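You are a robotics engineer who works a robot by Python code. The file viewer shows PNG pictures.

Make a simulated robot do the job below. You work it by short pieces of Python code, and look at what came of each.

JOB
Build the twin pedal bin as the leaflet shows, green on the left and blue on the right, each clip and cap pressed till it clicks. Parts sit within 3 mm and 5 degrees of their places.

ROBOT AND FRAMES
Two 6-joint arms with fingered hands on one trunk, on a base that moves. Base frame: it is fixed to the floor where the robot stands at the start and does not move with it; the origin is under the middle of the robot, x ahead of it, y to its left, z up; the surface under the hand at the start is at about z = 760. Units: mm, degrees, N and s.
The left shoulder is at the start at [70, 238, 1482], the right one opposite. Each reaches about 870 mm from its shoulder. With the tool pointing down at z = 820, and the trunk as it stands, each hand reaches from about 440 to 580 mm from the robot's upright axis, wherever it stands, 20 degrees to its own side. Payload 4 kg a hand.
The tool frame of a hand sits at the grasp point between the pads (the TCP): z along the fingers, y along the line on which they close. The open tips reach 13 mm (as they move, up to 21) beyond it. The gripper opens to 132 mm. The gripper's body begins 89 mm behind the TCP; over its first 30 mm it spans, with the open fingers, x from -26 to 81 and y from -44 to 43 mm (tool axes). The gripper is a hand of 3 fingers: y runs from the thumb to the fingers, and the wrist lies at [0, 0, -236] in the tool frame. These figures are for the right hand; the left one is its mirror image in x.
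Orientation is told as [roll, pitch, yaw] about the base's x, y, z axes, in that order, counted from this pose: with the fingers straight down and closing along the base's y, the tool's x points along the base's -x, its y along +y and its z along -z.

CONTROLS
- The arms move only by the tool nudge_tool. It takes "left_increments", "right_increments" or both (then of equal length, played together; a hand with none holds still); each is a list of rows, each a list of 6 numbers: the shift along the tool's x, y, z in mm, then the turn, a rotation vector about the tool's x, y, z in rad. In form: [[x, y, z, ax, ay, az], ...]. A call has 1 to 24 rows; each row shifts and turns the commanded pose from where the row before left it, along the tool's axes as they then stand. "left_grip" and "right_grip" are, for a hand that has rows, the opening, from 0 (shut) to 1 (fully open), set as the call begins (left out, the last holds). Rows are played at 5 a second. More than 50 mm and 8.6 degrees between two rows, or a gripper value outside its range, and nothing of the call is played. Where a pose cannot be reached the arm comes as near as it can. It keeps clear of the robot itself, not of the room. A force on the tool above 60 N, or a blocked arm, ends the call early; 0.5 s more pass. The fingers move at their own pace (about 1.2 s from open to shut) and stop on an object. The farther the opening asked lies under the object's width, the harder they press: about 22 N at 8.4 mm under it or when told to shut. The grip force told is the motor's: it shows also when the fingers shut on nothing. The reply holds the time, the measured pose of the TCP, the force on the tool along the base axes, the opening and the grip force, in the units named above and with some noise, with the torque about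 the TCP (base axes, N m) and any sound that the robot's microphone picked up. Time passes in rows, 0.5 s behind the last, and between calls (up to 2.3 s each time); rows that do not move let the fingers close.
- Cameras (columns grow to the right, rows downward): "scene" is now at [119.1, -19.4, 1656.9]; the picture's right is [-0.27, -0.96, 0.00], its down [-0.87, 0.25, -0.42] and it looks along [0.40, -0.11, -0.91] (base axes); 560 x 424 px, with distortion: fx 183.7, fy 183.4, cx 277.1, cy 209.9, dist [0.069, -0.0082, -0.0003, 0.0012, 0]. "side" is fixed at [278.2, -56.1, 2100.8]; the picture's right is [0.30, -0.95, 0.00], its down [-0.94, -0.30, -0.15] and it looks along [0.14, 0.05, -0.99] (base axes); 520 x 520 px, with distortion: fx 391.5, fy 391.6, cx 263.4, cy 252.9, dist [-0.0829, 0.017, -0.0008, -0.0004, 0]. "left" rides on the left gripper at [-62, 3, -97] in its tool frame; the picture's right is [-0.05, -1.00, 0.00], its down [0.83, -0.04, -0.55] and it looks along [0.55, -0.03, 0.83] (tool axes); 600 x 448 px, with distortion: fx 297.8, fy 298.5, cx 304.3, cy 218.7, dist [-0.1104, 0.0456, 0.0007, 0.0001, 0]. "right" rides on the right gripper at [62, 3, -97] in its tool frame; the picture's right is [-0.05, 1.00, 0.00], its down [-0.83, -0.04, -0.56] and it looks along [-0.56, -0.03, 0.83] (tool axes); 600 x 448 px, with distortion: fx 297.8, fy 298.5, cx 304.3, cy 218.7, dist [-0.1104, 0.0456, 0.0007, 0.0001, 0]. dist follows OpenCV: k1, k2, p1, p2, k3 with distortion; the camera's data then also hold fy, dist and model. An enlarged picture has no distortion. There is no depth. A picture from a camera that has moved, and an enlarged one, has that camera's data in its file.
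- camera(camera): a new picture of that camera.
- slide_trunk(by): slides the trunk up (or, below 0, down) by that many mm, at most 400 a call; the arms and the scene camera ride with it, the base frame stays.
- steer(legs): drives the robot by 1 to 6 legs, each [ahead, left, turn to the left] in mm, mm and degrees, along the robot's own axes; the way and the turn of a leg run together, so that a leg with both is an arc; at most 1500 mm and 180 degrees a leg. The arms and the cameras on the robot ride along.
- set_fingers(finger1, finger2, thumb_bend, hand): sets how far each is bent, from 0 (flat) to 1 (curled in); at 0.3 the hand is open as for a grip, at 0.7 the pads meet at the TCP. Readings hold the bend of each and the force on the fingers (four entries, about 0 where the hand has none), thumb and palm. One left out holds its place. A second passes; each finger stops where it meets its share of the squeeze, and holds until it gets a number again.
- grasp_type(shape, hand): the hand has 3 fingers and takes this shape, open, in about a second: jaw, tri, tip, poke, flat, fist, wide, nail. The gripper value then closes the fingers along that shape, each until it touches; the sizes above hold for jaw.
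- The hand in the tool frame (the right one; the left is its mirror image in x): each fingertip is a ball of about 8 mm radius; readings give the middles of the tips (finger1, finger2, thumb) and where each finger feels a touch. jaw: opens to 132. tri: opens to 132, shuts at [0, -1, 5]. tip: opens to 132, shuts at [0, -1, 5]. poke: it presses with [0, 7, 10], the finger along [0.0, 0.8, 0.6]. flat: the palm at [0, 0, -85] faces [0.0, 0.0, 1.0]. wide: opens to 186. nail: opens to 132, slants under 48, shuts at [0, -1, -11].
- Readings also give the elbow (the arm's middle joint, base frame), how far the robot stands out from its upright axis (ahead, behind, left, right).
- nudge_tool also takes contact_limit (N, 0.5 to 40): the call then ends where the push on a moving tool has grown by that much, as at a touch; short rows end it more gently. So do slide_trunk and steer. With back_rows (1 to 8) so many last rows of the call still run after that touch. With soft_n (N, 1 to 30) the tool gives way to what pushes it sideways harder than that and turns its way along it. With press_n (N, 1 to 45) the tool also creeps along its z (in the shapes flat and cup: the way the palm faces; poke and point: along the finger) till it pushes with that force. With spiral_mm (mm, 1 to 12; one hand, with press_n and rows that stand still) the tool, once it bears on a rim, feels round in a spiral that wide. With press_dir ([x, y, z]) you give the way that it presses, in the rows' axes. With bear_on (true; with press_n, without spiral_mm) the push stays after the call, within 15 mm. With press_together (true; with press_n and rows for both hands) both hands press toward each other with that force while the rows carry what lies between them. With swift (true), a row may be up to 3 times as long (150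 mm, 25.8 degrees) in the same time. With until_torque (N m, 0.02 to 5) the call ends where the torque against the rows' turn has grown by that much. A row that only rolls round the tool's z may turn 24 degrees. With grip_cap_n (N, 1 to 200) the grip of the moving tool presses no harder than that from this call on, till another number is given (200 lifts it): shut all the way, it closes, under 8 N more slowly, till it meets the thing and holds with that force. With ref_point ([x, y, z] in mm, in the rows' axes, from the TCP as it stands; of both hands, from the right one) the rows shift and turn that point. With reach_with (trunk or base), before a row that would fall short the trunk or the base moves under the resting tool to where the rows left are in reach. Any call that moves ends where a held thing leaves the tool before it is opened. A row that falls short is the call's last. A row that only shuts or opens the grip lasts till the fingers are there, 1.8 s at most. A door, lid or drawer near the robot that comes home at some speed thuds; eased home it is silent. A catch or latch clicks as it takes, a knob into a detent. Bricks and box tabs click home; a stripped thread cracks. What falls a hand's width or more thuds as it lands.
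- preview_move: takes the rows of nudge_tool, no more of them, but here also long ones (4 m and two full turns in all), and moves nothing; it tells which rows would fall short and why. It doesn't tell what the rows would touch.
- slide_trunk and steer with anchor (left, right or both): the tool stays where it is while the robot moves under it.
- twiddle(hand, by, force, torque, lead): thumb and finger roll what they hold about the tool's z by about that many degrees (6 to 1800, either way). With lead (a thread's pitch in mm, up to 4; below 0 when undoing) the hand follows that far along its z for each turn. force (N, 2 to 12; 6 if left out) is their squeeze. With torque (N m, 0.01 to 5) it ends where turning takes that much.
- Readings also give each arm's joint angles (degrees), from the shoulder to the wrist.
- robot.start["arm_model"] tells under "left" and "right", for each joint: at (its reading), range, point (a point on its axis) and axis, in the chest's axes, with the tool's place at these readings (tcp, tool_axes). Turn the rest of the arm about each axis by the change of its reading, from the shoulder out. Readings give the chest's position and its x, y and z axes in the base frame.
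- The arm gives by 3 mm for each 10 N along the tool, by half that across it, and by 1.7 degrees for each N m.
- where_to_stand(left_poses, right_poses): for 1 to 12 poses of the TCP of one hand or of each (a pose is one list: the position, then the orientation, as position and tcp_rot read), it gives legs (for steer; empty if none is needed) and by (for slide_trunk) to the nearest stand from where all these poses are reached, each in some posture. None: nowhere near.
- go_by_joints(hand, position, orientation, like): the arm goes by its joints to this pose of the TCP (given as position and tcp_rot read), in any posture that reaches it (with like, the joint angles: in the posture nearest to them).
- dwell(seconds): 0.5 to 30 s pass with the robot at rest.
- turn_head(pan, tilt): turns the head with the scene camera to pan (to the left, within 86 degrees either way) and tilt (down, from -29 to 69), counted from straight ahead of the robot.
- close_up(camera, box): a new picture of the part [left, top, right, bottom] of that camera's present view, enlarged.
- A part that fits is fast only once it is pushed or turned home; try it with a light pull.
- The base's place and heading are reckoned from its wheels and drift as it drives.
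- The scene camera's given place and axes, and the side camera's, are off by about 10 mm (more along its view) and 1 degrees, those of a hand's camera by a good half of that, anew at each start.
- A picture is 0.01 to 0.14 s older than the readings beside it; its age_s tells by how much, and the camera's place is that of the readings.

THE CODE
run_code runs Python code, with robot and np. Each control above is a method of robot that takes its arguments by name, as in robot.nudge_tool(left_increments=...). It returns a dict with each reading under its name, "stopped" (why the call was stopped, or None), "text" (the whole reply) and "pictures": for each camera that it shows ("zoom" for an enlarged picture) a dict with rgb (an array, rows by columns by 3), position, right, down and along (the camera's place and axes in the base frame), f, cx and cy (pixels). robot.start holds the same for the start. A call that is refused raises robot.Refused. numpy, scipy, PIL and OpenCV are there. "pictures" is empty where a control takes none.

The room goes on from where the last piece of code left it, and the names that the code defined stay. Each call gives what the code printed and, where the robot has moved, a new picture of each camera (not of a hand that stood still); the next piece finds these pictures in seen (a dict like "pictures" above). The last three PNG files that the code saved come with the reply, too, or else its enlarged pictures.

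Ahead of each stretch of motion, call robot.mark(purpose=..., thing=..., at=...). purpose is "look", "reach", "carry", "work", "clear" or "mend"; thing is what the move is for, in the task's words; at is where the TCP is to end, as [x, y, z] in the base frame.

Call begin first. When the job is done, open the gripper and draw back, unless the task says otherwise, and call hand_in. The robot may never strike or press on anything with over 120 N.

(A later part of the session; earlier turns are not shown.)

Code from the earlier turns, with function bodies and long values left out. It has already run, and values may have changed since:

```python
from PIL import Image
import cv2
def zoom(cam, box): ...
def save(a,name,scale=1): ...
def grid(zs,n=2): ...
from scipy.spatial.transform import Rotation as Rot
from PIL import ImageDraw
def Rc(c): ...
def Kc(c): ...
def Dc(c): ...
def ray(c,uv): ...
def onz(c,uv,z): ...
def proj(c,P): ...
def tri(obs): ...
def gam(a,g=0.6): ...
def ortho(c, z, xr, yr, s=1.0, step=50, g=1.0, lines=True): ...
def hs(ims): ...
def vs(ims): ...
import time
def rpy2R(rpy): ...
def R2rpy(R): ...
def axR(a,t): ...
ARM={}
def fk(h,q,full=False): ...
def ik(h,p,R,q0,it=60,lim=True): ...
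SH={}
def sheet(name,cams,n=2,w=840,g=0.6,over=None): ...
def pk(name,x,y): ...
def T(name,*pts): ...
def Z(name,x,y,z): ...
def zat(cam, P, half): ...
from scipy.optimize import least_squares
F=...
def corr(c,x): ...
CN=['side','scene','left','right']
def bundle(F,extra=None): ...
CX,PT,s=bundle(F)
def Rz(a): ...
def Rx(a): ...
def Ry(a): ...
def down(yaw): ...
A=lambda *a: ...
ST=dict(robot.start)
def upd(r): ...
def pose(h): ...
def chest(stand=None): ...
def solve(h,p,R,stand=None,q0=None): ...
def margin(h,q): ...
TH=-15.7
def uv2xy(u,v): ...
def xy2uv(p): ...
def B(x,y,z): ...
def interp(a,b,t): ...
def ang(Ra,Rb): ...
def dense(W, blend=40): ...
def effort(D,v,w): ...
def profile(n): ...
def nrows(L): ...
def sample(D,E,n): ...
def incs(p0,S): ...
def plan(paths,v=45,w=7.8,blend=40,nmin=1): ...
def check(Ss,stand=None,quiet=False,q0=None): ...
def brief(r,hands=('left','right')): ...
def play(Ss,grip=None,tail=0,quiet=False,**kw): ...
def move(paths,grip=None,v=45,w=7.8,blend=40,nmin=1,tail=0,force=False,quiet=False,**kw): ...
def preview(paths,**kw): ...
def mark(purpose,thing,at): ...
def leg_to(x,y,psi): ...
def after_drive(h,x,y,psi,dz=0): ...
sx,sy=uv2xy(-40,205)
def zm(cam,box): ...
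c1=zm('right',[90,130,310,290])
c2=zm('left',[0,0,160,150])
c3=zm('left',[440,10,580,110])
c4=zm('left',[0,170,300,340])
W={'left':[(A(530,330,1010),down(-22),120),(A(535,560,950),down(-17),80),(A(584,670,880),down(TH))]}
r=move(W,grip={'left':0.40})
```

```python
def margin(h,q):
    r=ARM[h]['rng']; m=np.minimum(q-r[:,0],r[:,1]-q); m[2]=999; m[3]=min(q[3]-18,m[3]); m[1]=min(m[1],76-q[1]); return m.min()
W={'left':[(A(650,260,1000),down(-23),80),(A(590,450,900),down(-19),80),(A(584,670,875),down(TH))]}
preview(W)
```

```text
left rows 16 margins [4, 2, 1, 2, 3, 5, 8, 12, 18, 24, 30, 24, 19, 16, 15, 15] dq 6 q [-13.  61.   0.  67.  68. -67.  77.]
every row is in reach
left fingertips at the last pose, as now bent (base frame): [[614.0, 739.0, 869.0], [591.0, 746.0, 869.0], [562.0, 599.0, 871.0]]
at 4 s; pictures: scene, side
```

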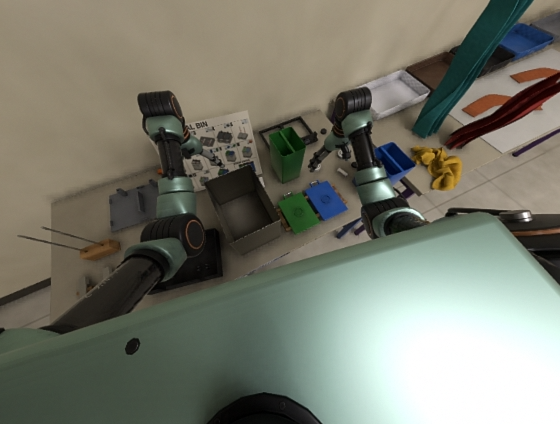

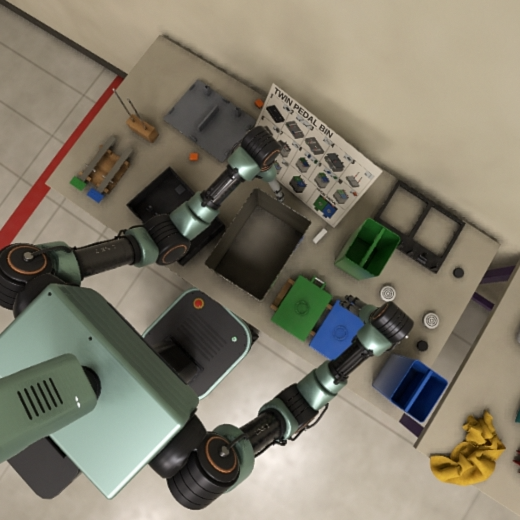

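```python
mark('reach','green pedal',[584,670,875])
r=move(W,grip={'left':0.40})
print(r['left_fingertips'],r['left_bend'])
c1=zm('left',[0,0,600,448]); c2=zm('left',[150,100,450,330]); c3=zat('side',[470,330,790],200); c4=zat('scene',[470,330,790],220)
sheet('a',[c1,c2,c3,c4],g=[.8,.8,.45,.45]); SH['a3']=SH['a']
```

```text
t=8.2 stop=None
 left p=[580.5, 669.6, 873.5] rpy=[0.2, -0.1, -15.9] F=[0.6, -0.1, -0.1] M=[0.02, -0.02, -0.01] w=52.6 gf=0.0 ff=[0.1, 0.0, 0.0, 0.1, 0.0, 0.0] q=[-15, 62, 0, 69, 69, -66, 78]
 NOTE left joints allow a turn about the tool's z of: [250.0, -90.0]
[[-11.9, 33.9, 5.1], [11.5, 33.8, 4.9], [0.3, -35.0, 3.7]] [0.54, 0.54, 0.54]
at 8 s; pictures: scene, left, side, a.png
```

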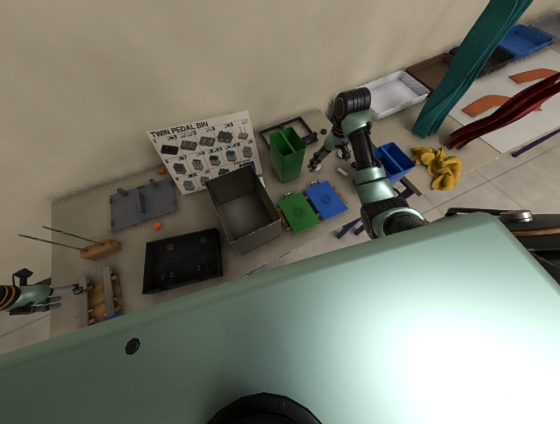

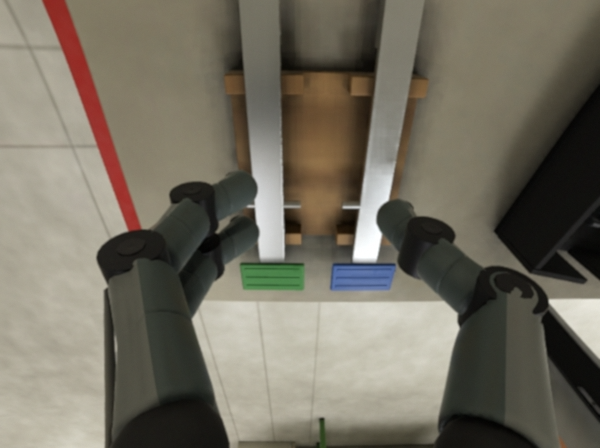

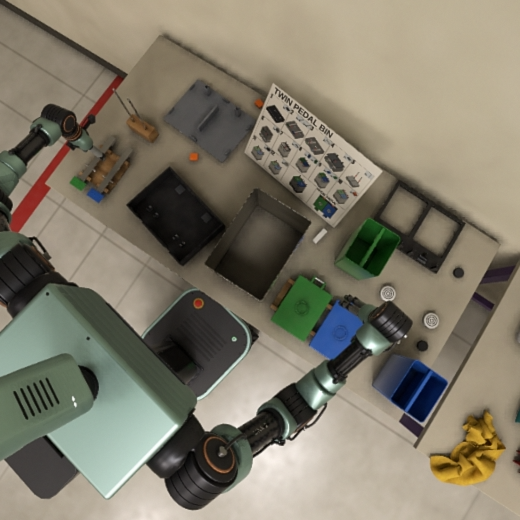

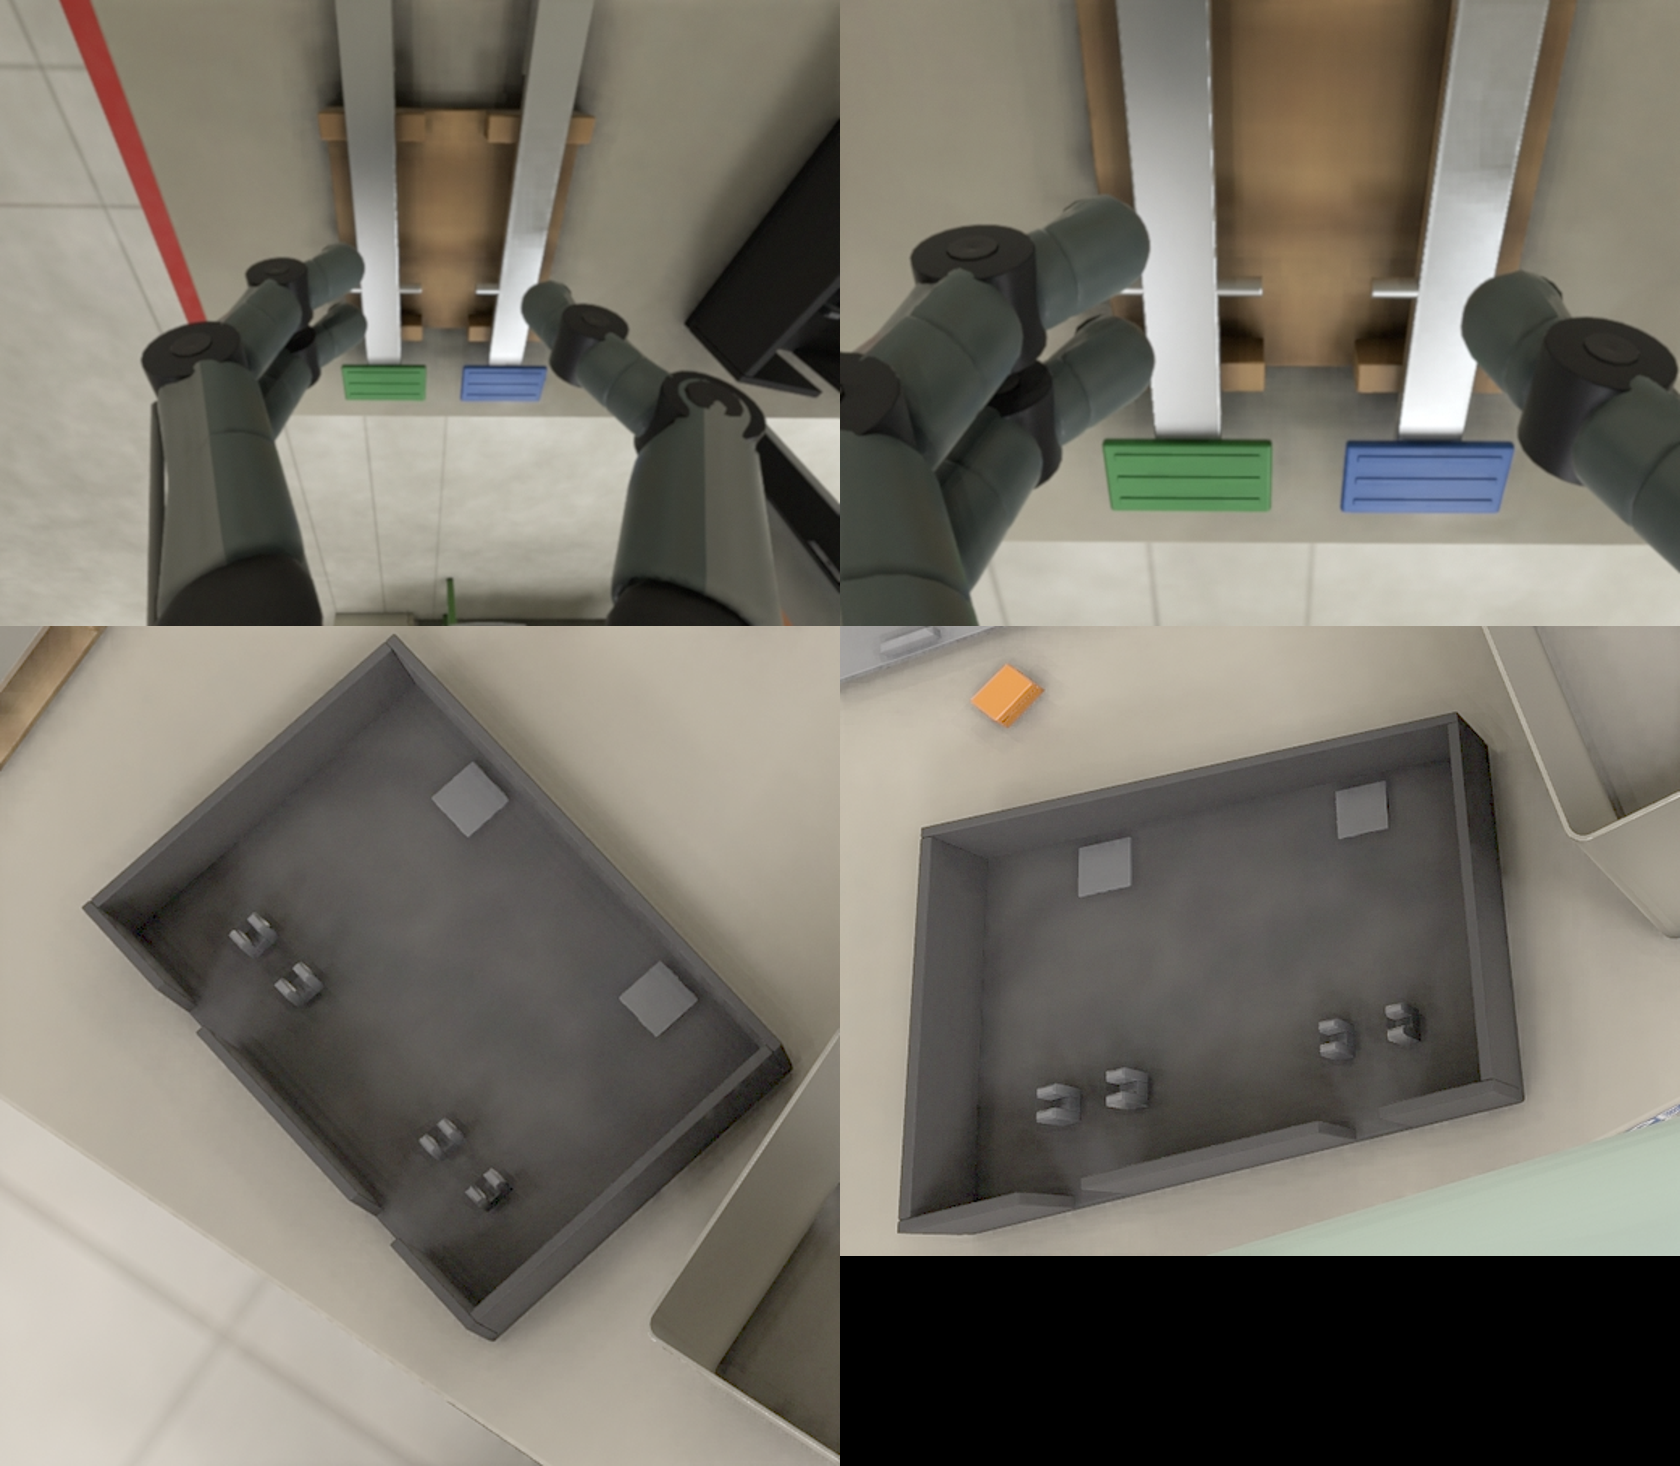

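```python
from scipy.sparse import lil_matrix
STAND=1
for k in ('a0','b0','a1','b1'):
    for e in SH[k]: e[0]['stand']=0
for k in ('a2','b2','a3'):
    for e in SH[k]: e[0]['stand']=1
_zoom0=zoom
def zoom(cam,box):
    z=robot.close_up(camera=cam,box=box)['pictures']['zoom']; z['cam']=cam; z['stand']=STAND
    z['hand']={h:pose(h) for h in ('left','right')}
    return z
def add(n,*o): F.setdefault(n,[]).extend(o)
add('deckFL',('a2',88,382)); add('guideR',('a2',650,306)); add('deckFR',('a2',541,720),('b2',1399,342))
add('frFarL',('a2',1138,44)); add('frFarR',('a2',1664,369),('a2',248,1347)); add('frNearR',('a2',1436,752),('a2',73,1037))
add('frW_nr',('a2',1475,635),('a2',154,1128)); add('frW_nl',('a2',1247,492),('a2',470,1076)); add('frW_fl',('a2',1403,234),('a2',540,1289)); add('frW_fr',('a2',1631,375),('a2',267,1328)); add('frW2_fr',('a2',1371,217),('a2',577,1284))
add('bring',('a2',1239,953)); add('blidBR',('a2',1118,1392)); add('cap1',('b2',686,356)); add('cap2',('b2',247,458))
add('wc1a',('b2',424,742)); add('wc1b',('b2',513,745)); add('wc1c',('b2',379,1085)); add('wc1d',('b2',298,1082),('a1',1316,1137),('b1',409,263))
add('baseBL',('b2',1020,802),('a3',394,635),('a3',922,828)); add('baseBR',('b2',1611,846),('a3',777,1047),('a3',1456,712)); add('baseFR',('b2',1598,1103),('a3',476,1330),('a3',1491,1090))
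add('baseFL',('a3',686,323),('a3',82,908),('a3',898,1221)); add('baseBRb',('b2',1618,789),('a3',793,1069),('a3',1488,746))
add('padLFL',('a3',1078,896)); add('padLFR',('a3',1131,887))
add('fkL1',('a3',249,930),('a3',1047,1105)); add('fkL2',('a3',295,980),('a3',1116,1088)); add('fkR1',('a3',436,1137),('a3',1329,1037)); add('fkR2',('a3',483,1187),('a3',1396,1021))
add('gpBL',('a3',1103,441)); add('gpBR',('a3',1273,441)); add('gpFR',('a3',1271,511)); add('gpFL',('a3',1111,510)); add('bpFL',('a3',1341,512)); add('gaxR',('a3',1262,287))
add('baxL',('a3',1372,289),('a0',433,1379),('a0',1287,1269))
add('oc1a',('a2',296,649),('b2',1145,461),('a3',1006,664)); add('oc1b',('a2',356,653),('b2',1213,517),('a3',1033,686)); add('oc1c',('a2',353,698),('b2',1166,573),('a3',999,717)); add('oc1d',('a2',293,694),('b2',1099,520),('a3',972,697))
SX={0:np.zeros(3),1:np.zeros(3)}; SC={0:A(0,0,0),1:A(18.8,214,0)}
def o2w(s,p,sx=None):
    sx=SX[s] if sx is None else sx
    return SC[s]+Rz(sx[2])@(np.array(p,float)-SC[s])+A(sx[0],sx[1],0)
def w2o(p,s=None):
    s=STAND if s is None else s; sx=SX[s]
    return SC[s]+Rz(-sx[2])@(np.array(p,float)-SC[s]-A(sx[0],sx[1],0))
def wcam(c,cx=None,sx=None):
    d=corr(c,CX[c['cam']] if cx is None else cx)
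    if c['cam']!='side':
        sx=SX[c['stand']] if sx is None else sx
        d['position']=o2w(c['stand'],d['position'],sx); R=Rz(sx[2])
        for k in ('right','down','along'): d[k]=R@d[k]
    return d
SAMEZ=[('baseBL','baseFL'),('baseBL','baseBR'),('baseBL','baseFR'),('frFarL','frFarR'),('frFarL','frNearR'),('cap1','cap2'),('gring','bring'),('baseBRb','blkFRb'),('gpBL','gpBR'),('gpFL','gpFR'),('gpFL','bpFL'),('deckFL','deckFR'),('fkL1','fkR2'),('fkL2','fkR1'),('fkL1','fkL2'),('rodL','rodR')]
FIXZ={'baseBRb':(760,3),'blkFRb':(760,3)}
TOOLPT=[]   # (camera, uv, point in odometry frame, sigma px): known points on the hand
def bundle():
    global CX,PT
    names=[n for n in F if len(F[n])>1]; ix={n:i for i,n in enumerate(names)}
    G={}
    for n in names:
        for o in F[n]:
            c,uv=pk(*o); g=G.setdefault(id(c),[c,[],[],[],[]]); g[1].append(ix[n]); g[2].append(uv); g[4].append((n,o))
            g[3].append(max(0.8,0.7*c['f']/np.linalg.norm(c['position']-(PT[n] if n in PT else A(500,0,800)))*0.7)*(2.5 if n.startswith('sh') else 1))
    P0=np.array([PT[n] if n in PT else tri([(wcam(pk(*o)[0]),pk(*o)[1]) for o in F[n]])[0] for n in names])
    sig={'side':[7,7,14,.8,.8,.8],'scene':[7,7,14,.8,.8,.8],'left':[4,4,4,.4,.4,.4],'right':[4,4,4,.4,.4,.4]}
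    ns=max(SX); off=24+3*ns
    def res(x):
        cx={k:x[6*i:6*i+6] for i,k in enumerate(CN)}; sx={s:(x[21+3*s:24+3*s] if s else np.zeros(3)) for s in SX}; P=x[off:].reshape(-1,3); r=[]
        for c,ii,uv,sg,_ in G.values():
            r.append(((proj(wcam(c,cx[c['cam']],sx[c['stand']]),P[ii])-np.array(uv))/np.array(sg)[:,None]).ravel())
        for c,uv,p,sg in TOOLPT: r.append((proj(corr(c,cx[c['cam']]),p)[0]-uv)/sg)
        r+=[cx[k]/sig[k] for k in CN]+[x[24:off]/np.tile([20,20,2],ns)]
        r.append([(P[ix[n],2]-z)/s for n,(z,s) in FIXZ.items()]); r.append([(P[ix[a],2]-P[ix[b],2])/0.5 for a,b in SAMEZ])
        return np.concatenate(r)
    x0=np.r_[np.concatenate([CX[k] for k in CN]),np.concatenate([SX[s] for s in range(1,ns+1)]),P0.ravel()]
    m=len(res(x0)); Sp=lil_matrix((m,len(x0)),dtype=int); Sp[:,:off]=1; k=0
    for g in G.values():
        for i in g[1]: Sp[k:k+2,off+3*i:off+3*i+3]=1; k+=2
    k=m-len(FIXZ)-len(SAMEZ)
    for n in FIXZ: Sp[k,off+3*ix[n]+2]=1; k+=1
    for a,b in SAMEZ: Sp[k,off+3*ix[a]+2]=1; Sp[k,off+3*ix[b]+2]=1; k+=1
    from scipy.optimize._numdiff import approx_derivative
    jac=lambda x: approx_derivative(res,x,method='2-point',abs_step=1e-4,sparsity=Sp).toarray()
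    s=least_squares(res,x0,jac=jac,loss='soft_l1',x_scale='jac',max_nfev=40)
    CX={k:s.x[6*i:6*i+6] for i,k in enumerate(CN)}
    for i in range(1,ns+1): SX[i]=s.x[21+3*i:24+3*i]
    PT.update(dict(zip(names,s.x[off:].reshape(-1,3))))
    sd=np.sqrt(np.diag(np.linalg.pinv(s.jac.T@s.jac)))
    for i,k in enumerate(CN): print(k,CX[k],'+-',sd[6*i:6*i+6])
    print(SX,'rms %.2f'%np.sqrt(np.mean(s.fun**2)))
    k=0
    for g in G.values():
        for no in g[4]:
            if np.linalg.norm(s.fun[k:k+2])>3: print(' outlier',no,s.fun[k:k+2])
            k+=2
t0=time.time(); bundle(); print(time.time()-t0)
for n in ('baseBL','baseFL','baseBR','baseFR','baseBRb','fkL1','fkL2','fkR1','fkR2','padLFL','padLFR','gpBL','gpBR','gpFL','gpFR','bpFL','gaxR','baxL','baxR','glevBL','blevBL','rodL','rodR','deckFL','deckFR','guideR','oc1a','oc1b','oc1c','oc1d','wc1a','wc1b','wc1c','wc1d'): print(n,PT[n],w2o(PT[n]))
```

```text
side [-5.71 -2.79  3.22 -1.02 -0.15 -0.83] +- [4.51 4.98 4.17 0.24 0.17 0.16]
scene [ 9.19 -2.96 -7.88 -0.17 -0.19  0.05] +- [3.18 3.99 3.34 0.2  0.16 0.17]
left [ 0.95  2.14 -6.73 -0.25  0.31  0.39] +- [3.13 3.33 3.43 0.25 0.17 0.17]
right [ 0.99 -3.86  3.39  0.3   0.01  0.28] +- [3.07 3.73 3.19 0.2  0.25 0.18]
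{0: array([0., 0., 0.]), 1: array([  0.61, -12.33,  -0.74])} rms 4.98
 outlier ('baseBL', ('b2', 1020, 802)) [-2.47 -7.08]
 outlier ('baseBR', ('b2', 1611, 846)) [-4.49  0.65]
 outlier ('baseBRb', ('b2', 1618, 789)) [-2.92 -1.53]
 outlier ('baseFR', ('b2', 1598, 1103)) [-2.23 -5.08]
 outlier ('baseFR', ('a3', 476, 1330)) [-2.96  2.41]
 outlier ('fkL1', ('a3', 249, 930)) [-0.19 -3.84]
 outlier ('fkL2', ('a3', 295, 980)) [ 0.11 -4.6 ]
 outlier ('baseFL', ('a3', 898, 1221)) [-0.24  6.7 ]
 outlier ('baseBR', ('a3', 1456, 712)) [1.11 5.06]
 outlier ('baseFR', ('a3', 1491, 1090)) [ 3.99 -0.96]
 outlier ('fkR1', ('a3', 1329, 1037)) [0.43 6.84]
 outlier ('fkR2', ('a3', 1396, 1021)) [0.26 7.14]
 outlier ('oc1a', ('a3', 1006, 664)) [-0.42  7.25]
 outlier ('oc1c', ('a3', 999, 717)) [ 0.51 -4.99]
 outlier ('baseFL', ('a3', 686, 323)) [38.9  46.97]
 outlier ('baseFR', ('b1', 52, 588)) [-13.72  -5.21]
 outlier ('oc1a', ('a2', 296, 649)) [37.02  5.51]
 outlier ('oc1b', ('a2', 356, 653)) [-6.5  35.71]
 outlier ('oc1c', ('a2', 353, 698)) [-42.14  -1.97]
 outlier ('oc1d', ('a2', 293, 694)) [  2.26 -31.65]
 outlier ('bring', ('a1', 80, 784)) [1.95 3.62]
3.285886287689209
baseBL [625.7  406.73 814.48] [622.37 426.92 814.48]
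baseFL [452.3  501.49 813.61] [447.76 519.42 813.61]
baseBR [490.96 162.57 814.77] [490.81 181.03 814.77]
baseFR [318.4  254.07 814.6 ] [317.08 270.28 814.6 ]
baseBRb [492.85 161.45 759.87] [492.72 179.93 759.87]
fkL1 [475.44 438.87 769.24] [471.71 457.1  769.24]
fkL2 [459.44 408.43 769.25] [456.11 426.46 769.25]
fkR1 [405.89 314.42 769.29] [403.78 331.76 769.29]
fkR2 [389.58 283.92 769.28] [387.87 301.05 769.28]
padLFL [565.17 376.57 766.49] [562.23 395.97 766.49]
padLFR [551.86 352.23 764.66] [549.24 371.46 764.66]
gpBL [495.7  727.43 790.58] [488.22 745.9  790.58]
gpBR [481.54 674.59 790.41] [474.75 692.89 790.41]
gpFL [465.95 735.29 791.09] [458.37 753.38 791.09]
gpFR [451.72 681.81 790.93] [444.83 699.72 790.93]
bpFL [445.3  659.06 791.05] [438.71 676.89 791.05]
gaxR [536.67 663.84 784.93] [530.01 682.85 784.93]
baxL [527.56 633.52 784.76] [521.3  652.41 784.76]
baxR [516.24 586.9  784.31] [510.58 605.65 784.31]
glevBL [677.02 659.36 788.08] [670.4  680.2  788.08]
blevBL [656.34 582.5  789.23] [650.73 603.07 789.23]
rodL [ 745.99  581.92 1025.03] [ 740.38  603.66 1025.03]
rodR [ 731.37  528.68 1025.05] [ 726.45  550.23 1025.05]
deckFL [798.43 504.84 777.12] [793.81 527.27 777.12]
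deckFR [708.15 244.83 776.01] [706.92 266.11 776.01]
guideR [902.04 253.78 814.41] [900.68 277.58 814.41]
oc1a [712.76 347.13 764.97] [710.2  368.45 764.97]
oc1b [691.67 336.75 770.2 ] [689.24 357.8  770.2 ]
oc1c [683.45 356.66 778.82] [680.77 377.61 778.82]
oc1d [703.79 366.05 775.01] [700.99 387.26 775.01]
wc1a [ 596.39 -165.2   771.78] [ 600.49 -145.34  771.78]
wc1b [ 589.9  -179.33  773.48] [ 594.19 -159.55  773.48]
wc1c [ 538.43 -154.53  775.39] [ 542.4  -135.42  775.39]
wc1d [ 544.64 -140.24  773.51] [ 548.42 -121.06  773.51]
at 8 s; pictures: none, as the robot has not moved
```

```python
def crops(obs,name='a',r=24,k=4,n=8,g=.5,pred=False):
    tiles=[]
    for nm,o in obs:
        c,uv=pk(*o); s=[e[1] for e in SH[o[0]] if e[0] is c][0]
        M=np.array([[k*s,0,r*k-k*s*uv[0]],[0,k*s,r*k-k*s*uv[1]]])
        t=cv2.warpAffine(c['rgb'],M,(2*r*k,2*r*k),flags=cv2.INTER_CUBIC).astype(float)
        lo,hi=np.percentile(t,1),np.percentile(t,99.5); t=(255*np.clip((t-lo)/(hi-lo+1e-6),0,1)**g).astype(np.uint8)
        im=Image.fromarray(t); d=ImageDraw.Draw(im); m=r*k
        d.line([(m-6,m),(m+6,m)],fill=(255,0,0)); d.line([(m,m-6),(m,m+6)],fill=(255,0,0))
        if pred and nm in PT:
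            u,v=M@np.r_[proj(wcam(c),PT[nm])[0],1]; d.ellipse([u-3,v-3,u+3,v+3],outline=(0,255,255))
        d.text((2,2),'%s %s'%(nm,o),fill=(255,255,0)); d.rectangle([0,0,2*m-1,2*m-1],outline=(0,0,0))
        tiles.append(np.array(im))
    save(vs([hs(tiles[i:i+n]) for i in range(0,len(tiles),n)]),name+'.png')
crops([(n,o) for n in ('baseBL','baseFL','baseBR','baseFR','baseBRb','fkL1','fkL2','fkR1','fkR2','padLFL','padLFR') for o in F[n]],pred=True,g=.7)
```

```text
at 8 s; pictures: a.png
```

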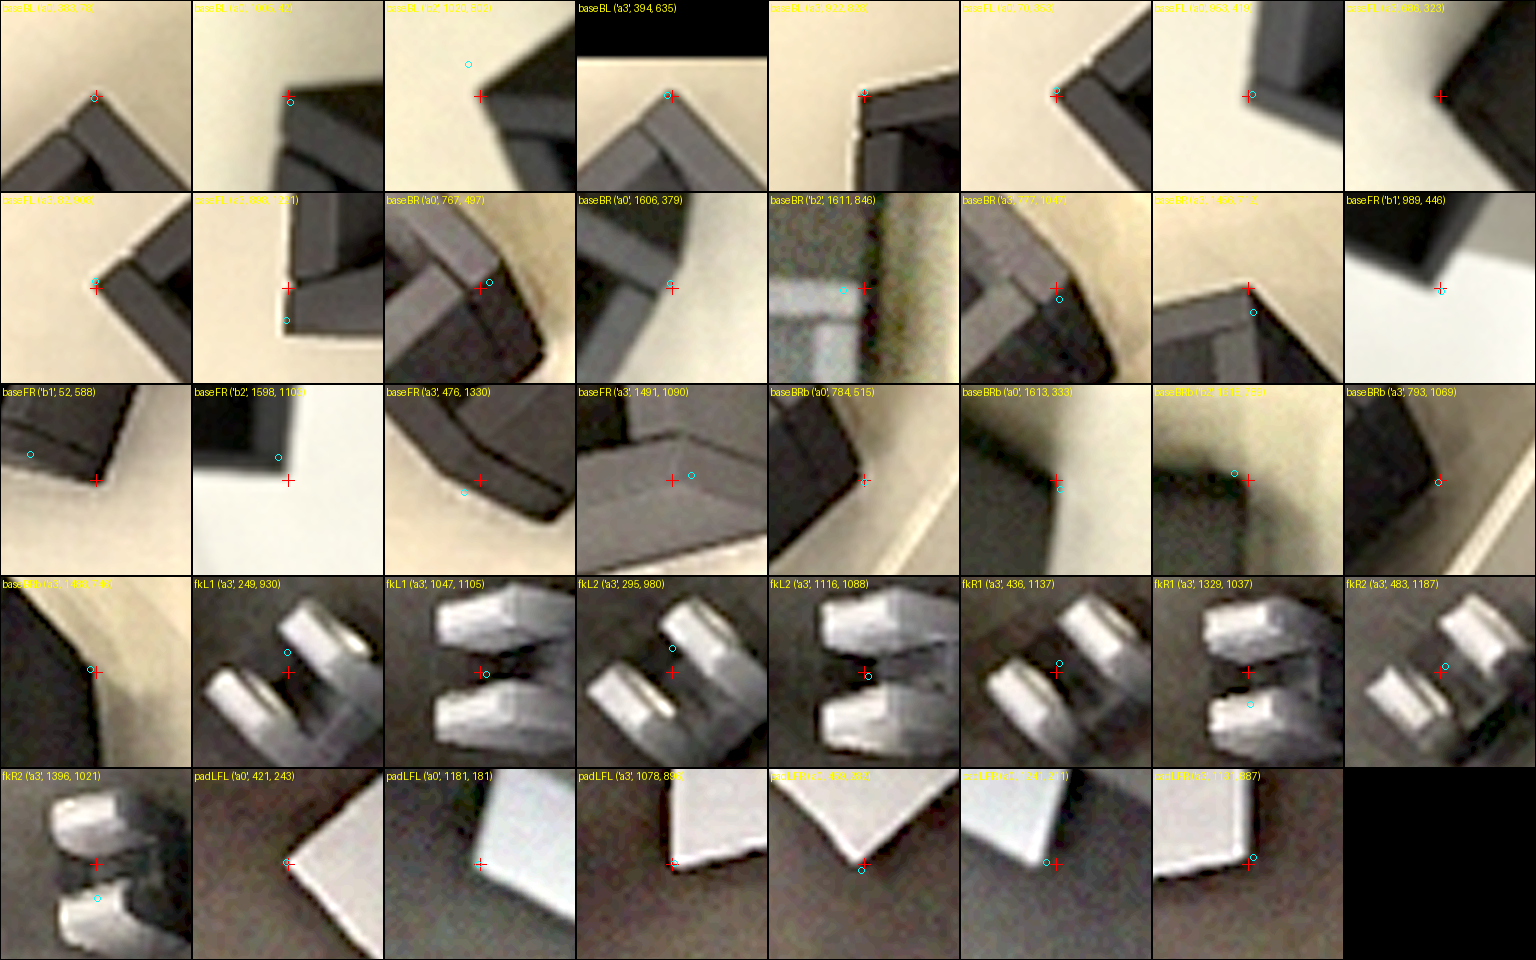

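```python
def rm(n,o): F[n]=[x for x in F[n] if x!=o]
def rp(n,o,dx,dy): rm(n,o); F[n].append((o[0],o[1]+dx,o[2]+dy))
rm('baseFL',('a3',686,323)); rm('baseFR',('b1',52,588))
rp('baseFL',('a3',898,1221),0,4); rp('baseFR',('a3',476,1330),-10,0); rp('baseFR',('b2',1598,1103),0,-2); rp('baseFR',('a3',1491,1090),2,0)
rp('baseBR',('a0',767,497),4,-5); rp('baseBR',('a3',777,1047),3,-3); rp('baseBR',('b2',1611,846),0,-2)
rp('padLFR',('b2',0,0),0,0); rm('padLFR',('b2',0,0)); rp('padLFR',('a0',1241,211),-4,0)
for n,o in (('oc1a',('a2',296,649)),('oc1b',('a2',356,653)),('oc1c',('a2',353,698)),('oc1d',('a2',293,694))): rm(n,o)
add('oc1a',('a2',356,653)); add('oc1b',('a2',353,698)); add('oc1c',('a2',293,694)); add('oc1d',('a2',296,649))
for n in ('fkL1','fkL2','fkR1','fkR2'): PT[n][2]=785
bundle()
for n in ('baseBL','baseFL','baseBR','baseFR','baseBRb','fkL1','fkL2','fkR1','fkR2','padLFL','padLFR','gpBL','gpBR','gpFL','gpFR','bpFL','gaxR','baxL','baxR','glevBL','blevBL','rodL','rodR','deckFL','deckFR','guideR','oc1a','oc1b','oc1c','oc1d'): print(n,PT[n],w2o(PT[n]))
for k in ('a0','a2','b2','a3'):
    for e in SH[k]: c=e[0]; print(k,c['cam'],c['position'],c['along'].round(4).tolist(),c['right'].round(4).tolist(),c['f'])
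```

```text
side [-1.07  2.32  2.42 -0.67 -0.35 -0.77] +- [3.96 4.5  4.01 0.2  0.16 0.15]
scene [14.03  0.58 -5.35  0.12 -0.58  0.2 ] +- [2.87 3.53 3.26 0.17 0.14 0.16]
left [-0.71  1.79 -8.58 -0.08  0.32  0.41] +- [2.96 3.18 3.15 0.19 0.15 0.15]
right [ 0.54 -2.89  6.88  0.28  0.16  0.28] +- [2.95 3.42 3.26 0.2  0.24 0.17]
{0: array([0., 0., 0.]), 1: array([ 2.51, -7.95, -0.99])} rms 0.80
 outlier ('baseBR', ('a0', 1606, 379)) [ 1.56 -4.  ]
 outlier ('baseFL', ('a3', 898, 1225)) [0.09 4.2 ]
 outlier ('oc1b', ('a2', 353, 698)) [-3.49 -0.72]
 outlier ('bring', ('a1', 80, 784)) [1.04 3.46]
baseBL [628.84 407.77 817.11] [622.76 426.17 817.11]
baseFL [455.08 501.92 816.98] [447.4  517.31 816.98]
baseBR [495.87 163.14 817.19] [494.03 179.28 817.19]
baseFR [321.69 257.22 816.9 ] [318.26 270.35 816.9 ]
baseBRb [496.16 163.16 760.09] [494.32 179.31 760.09]
fkL1 [473.25 433.82 788.23] [466.75 449.53 788.23]
fkL2 [457.1  403.8  788.25] [451.11 419.23 788.25]
fkR1 [406.35 310.6  788.32] [401.98 325.17 788.32]
fkR2 [390.42 280.63 788.29] [386.57 294.94 788.29]
padLFL [568.24 377.44 769.69] [562.7  394.8  769.69]
padLFR [555.03 353.69 768.18] [549.89 370.82 768.18]
gpBL [499.95 732.36 789.02] [488.29 748.49 789.02]
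gpBR [485.57 678.82 788.92] [474.84 694.71 788.92]
gpFL [470.03 740.21 789.53] [458.24 755.82 789.53]
gpFR [455.54 686.32 789.39] [444.69 701.69 789.39]
bpFL [449.07 663.14 789.56] [438.61 678.4  789.56]
gaxR [541.01 667.93 783.87] [530.46 684.78 783.87]
baxL [532.05 637.1  783.95] [522.04 653.79 783.95]
baxR [520.76 591.6  781.44] [511.53 608.11 781.44]
glevBL [682.   663.78 787.6 ] [671.5  683.06 787.6 ]
blevBL [661.22 586.64 788.01] [652.05 605.57 788.01]
rodL [ 750.05  584.72 1025.62] [ 740.9   605.18 1025.62]
rodR [ 735.15  530.97 1025.62] [ 726.94  551.18 1025.62]
deckFL [804.51 509.23 774.97] [796.65 530.64 774.97]
deckFR [713.22 247.81 775.02] [709.89 267.69 775.02]
guideR [906.39 255.35 815.54] [902.91 278.55 815.54]
oc1a [717.3  342.94 773.03] [712.33 362.88 773.03]
oc1b [696.72 338.68 770.91] [691.82 358.26 770.91]
oc1c [689.02 362.29 775.75] [683.72 381.73 775.75]
oc1d [709.49 367.61 776.27] [704.1  387.4  776.27]
a0 side [ 278.2  -56.1 2100.8] [0.1435, 0.0453, -0.9886] [0.3012, -0.9536, 0.0] 1714.7
a0 left [ 661.4  137.  1205.6] [-0.5563, -0.0288, -0.8305] [0.0515, -0.9986, 0.0001] 597.5
a0 side [ 278.2  -56.1 2100.8] [0.1435, 0.0453, -0.9886] [0.3012, -0.9536, 0.0] 2228.0
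a0 scene [ 119.1  -19.4 1656.9] [0.3994, -0.114, -0.9097] [-0.2741, -0.9617, 0.0001] 1117.1
a2 side [ 278.3  -56.1 2100.8] [0.1435, 0.0453, -0.9886] [0.3012, -0.9536, 0.0] 1817.8
a2 side [ 278.3  -56.1 2100.8] [0.1435, 0.0453, -0.9886] [0.3012, -0.9536, 0.0] 1820.6
a2 right [ 292.8 -284.1 1096.3] [0.4899, -0.2567, -0.8332] [0.4648, 0.8854, 0.0004] 950.0
a2 right [ 292.8 -284.1 1096.3] [0.4899, -0.2567, -0.8332] [0.4648, 0.8854, 0.0004] 768.0
b2 right [ 292.8 -284.1 1096.3] [0.4899, -0.2567, -0.8332] [0.4648, 0.8854, 0.0004] 768.9
b2 left [ 678.7   63.5 1126.7] [-0.5165, 0.2062, -0.8311] [-0.3674, -0.9301, -0.0024] 813.2
b2 left [ 678.7   63.5 1126.7] [-0.5165, 0.2062, -0.8311] [-0.3674, -0.9301, -0.0024] 1154.2
b2 left [ 678.7   63.5 1126.7] [-0.5165, 0.2062, -0.8311] [-0.3674, -0.9301, -0.0024] 555.0
a3 left [640.8 656.7 970.1] [-0.5407, 0.1257, -0.8317] [-0.2239, -0.9746, -0.0018] 278.0
a3 left [640.8 656.7 970.1] [-0.5407, 0.1257, -0.8317] [-0.2239, -0.9746, -0.0018] 556.1
a3 side [ 278.3  -56.1 2100.8] [0.1435, 0.0453, -0.9886] [0.3012, -0.9536, 0.0] 1707.0
a3 scene [ 119.9  150.8 1577.3] [0.3157, -0.2719, -0.9091] [-0.6503, -0.7597, 0.0014] 1001.6
at 8 s; pictures: none, as the robot has not moved
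```

```python
def ball(c,p,r=8):
    d=p-c['position']; d/=np.linalg.norm(d); a=np.cross(d,[0,0,1.]); a/=np.linalg.norm(a); b=np.cross(d,a)
    t=np.linspace(0,2*np.pi,40)[:,None]; return p+r*(np.cos(t)*a+np.sin(t)*b)
def tips(h):
    p,R=pose(h); return [p+R@np.array(t) for t in ST[h+'_fingertips']]
z=zm('left',[200,150,440,270]); zc=corr(z,CX['left'])
ov=[(ball(z,t),(255,0,0)) for t in tips('left')]
sheet('a',[z,zc],n=1,w=1400,g=.6,over=ov)
```

```text
at 8 s; pictures: none, as the robot has not moved
```

View /workdir/runs/start0/a.png

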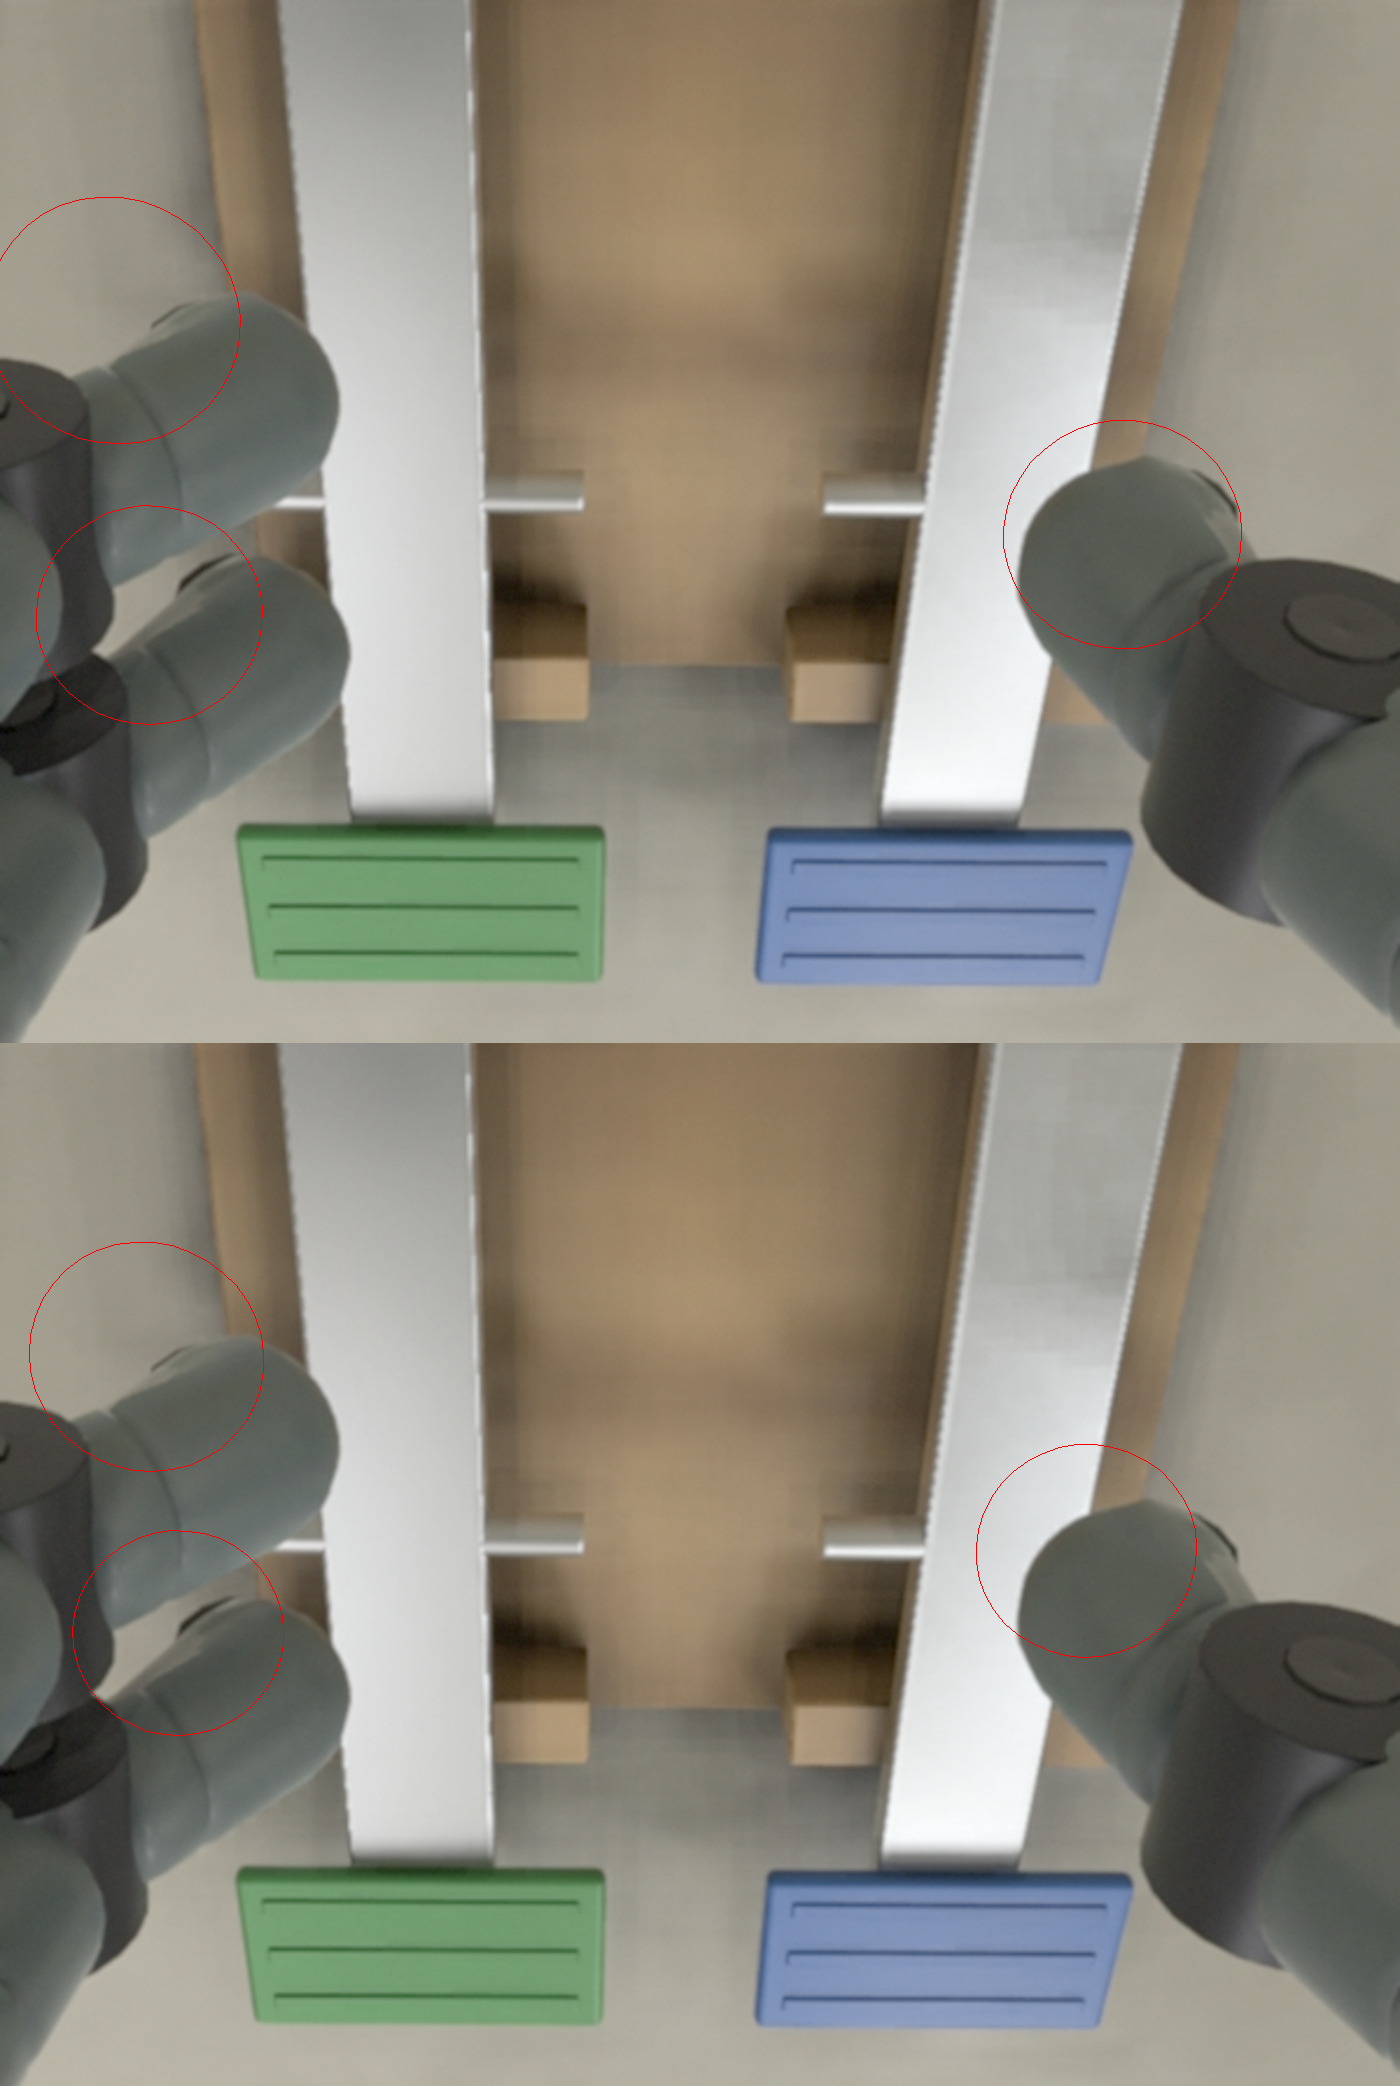

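```python
SH['a4']=[SH['a'][0]]
tp=tips('left'); c,uv=pk('a4',681,546)
TOOLPT.append((c,np.array(uv),(tp[0]+tp[1])/4+tp[2]/2,np.array([3.,25.])))
add('gpBL',('a4',237,826)); add('gpBR',('a4',606,827)); add('gpFR',('a4',603,981)); add('gpFL',('a4',255,979)); add('bpFL',('a4',755,984))
bundle()
def hc(c): return corr(c,CX[c['cam']]) if c['cam']!='side' else ocam(c)
def ocam(c):
    d=wcam(c); d['position']=w2o(d['position']); R=Rz(-SX[STAND][2])
    for k in ('right','down','along'): d[k]=R@d[k]
    return d
def Z(name,x,y,z):
    c,uv=pk(name,x,y); return onz(ocam(c),uv,z)
def T(*obs): return tri([(ocam(pk(*o)[0]),pk(*o)[1]) for o in obs])
def hd(a,b): d=np.array(b)-np.array(a); return np.degrees(np.arctan2(d[1],d[0]))
for n in ('gpBL','gpBR','gaxR','glevBL','blevBL','fkL1','fkL2','fkR1','fkR2'): print(n,w2o(PT[n]))
e=[Z('a4',*p,787) for p in ((278,0),(472,0),(350,800),(493,800))]
print(e,np.linalg.norm(e[0]-e[1]),hd((e[2]+e[3])/2,(e[0]+e[1])/2),(e[0]+e[1])/2,(e[2]+e[3])/2)
e=[Z('a4',*p,787) for p in ((992,0),(1183,0),(882,800),(1023,800))]
print(e,np.linalg.norm(e[0]-e[1]),hd((e[2]+e[3])/2,(e[0]+e[1])/2),(e[0]+e[1])/2,(e[2]+e[3])/2)
print(Z('a4',584,491,783),Z('a4',824,494,783))
c1=zat('left',w2o(PT['glevBL'])*[1,1,1]-[60,30,0],90); sheet('b',[c1],w=1000,g=.8)
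```

```text
side [-3.56  0.47  1.92 -0.66 -0.38 -0.81] +- [3.56 4.21 4.08 0.19 0.16 0.14]
scene [10.74  0.64 -5.77  0.12 -0.61  0.17] +- [1.98 3.3  3.23 0.17 0.14 0.15]
left [-4.69  0.6  -9.33 -0.08  0.35  0.38] +- [0.65 2.69 2.95 0.19 0.14 0.14]
right [ 3.6  -2.01  7.74  0.28  0.22  0.25] +- [2.22 3.08 3.12 0.2  0.24 0.16]
{0: array([0., 0., 0.]), 1: array([ 1.  , -7.18, -0.98])} rms 0.80
 outlier ('baseBR', ('a0', 1606, 379)) [ 1.68 -3.94]
 outlier ('baseFL', ('a3', 898, 1225)) [0.11 4.14]
 outlier ('oc1b', ('a2', 353, 698)) [-3.53 -0.72]
 outlier ('bring', ('a1', 80, 784)) [1.08 3.52]
gpBL [490.45 751.89 788.59]
gpBR [477.13 698.18 788.44]
gaxR [532.61 688.26 783.69]
glevBL [673.87 686.78 787.19]
blevBL [654.43 609.17 787.63]
fkL1 [469.02 452.84 787.8 ]
fkL2 [453.39 422.5  787.82]
fkR1 [404.26 328.29 787.88]
fkR2 [388.86 298.02 787.85]
[array([604.  , 705.89, 787.  ]), array([599.12, 685.03, 787.  ]), array([490.63, 734.09, 787.  ]), array([485.69, 713.4 , 787.  ])] 21.423135427878822 -14.002764826565844 [601.56 695.46 787.  ] [488.16 723.74 787.  ]
[array([586.01, 628.96, 787.  ]), array([581.18, 608.3 , 787.  ]), array([472.24, 656.96, 787.  ]), array([467.35, 636.45, 787.  ])] 21.21381013694433 -13.860489823801508 [583.6  618.63 787.  ] [469.8  646.71 787.  ]
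[532.4 688.3 783. ] [524.52 657.   783.  ]
at 8 s; pictures: b.png
```

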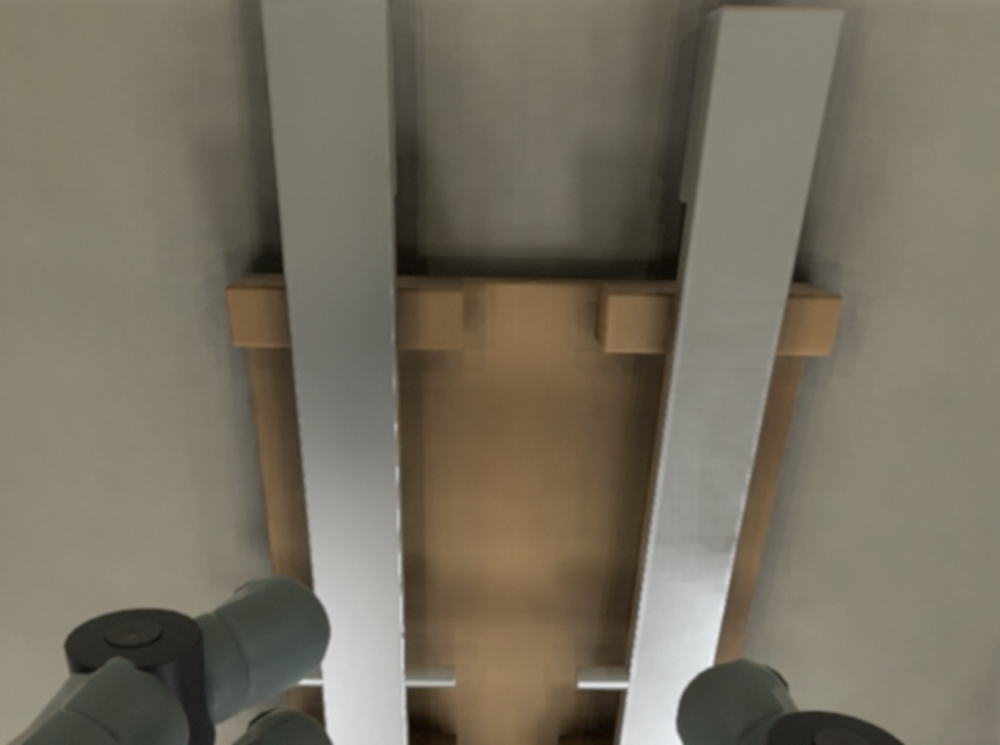

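```python
GP=A(575.0,702.1,787); 
print(solve('left',GP,down(-14)))
preview({'left':[(GP+[0,0,35],down(-14)),(GP,down(-14))]})
mark('reach','green pedal',GP+[0,0,35])
r=move({'left':[(GP+[0,0,35],down(-14))]},v=25)
print(r['chest position'])
c1=zm('left',[0,0,600,448]); c2=zm('left',[200,180,440,360])
sheet('a',[c1,c2],g=.8); SH['a5']=SH['a']
```

```text
(array([  4.83,  47.64,   0.  ,  37.8 ,  56.87, -61.37,  59.03]), np.float64(0.0030898411361994726))
left rows 4 margins [17, 22, 25, 20] dq 11 q [  5.  48.   0.  38.  57. -61.  59.]
every row is in reach
left fingertips at the last pose, as now bent (base frame): [[596.0, 734.0, 783.0], [573.0, 740.0, 783.0], [568.0, 670.0, 784.0]]
t=10.0 stop=None
 left p=[576.1, 702.8, 821.4] rpy=[-0.3, 0.2, -13.8] F=[-0.9, 0.2, -0.7] M=[-0.01, -0.02, 0.05] w=52.6 gf=0.1 ff=[0.1, 0.1, 0.1, 0.0, 0.0, 0.0] q=[-4, 53, 0, 50, 63, -64, 66]
 NOTE left joints allow a turn about the tool's z of: [230.0, -100.0]
[23.4, 215.0, 1401.7]
at 10 s; pictures: scene, left, side, a.png
```

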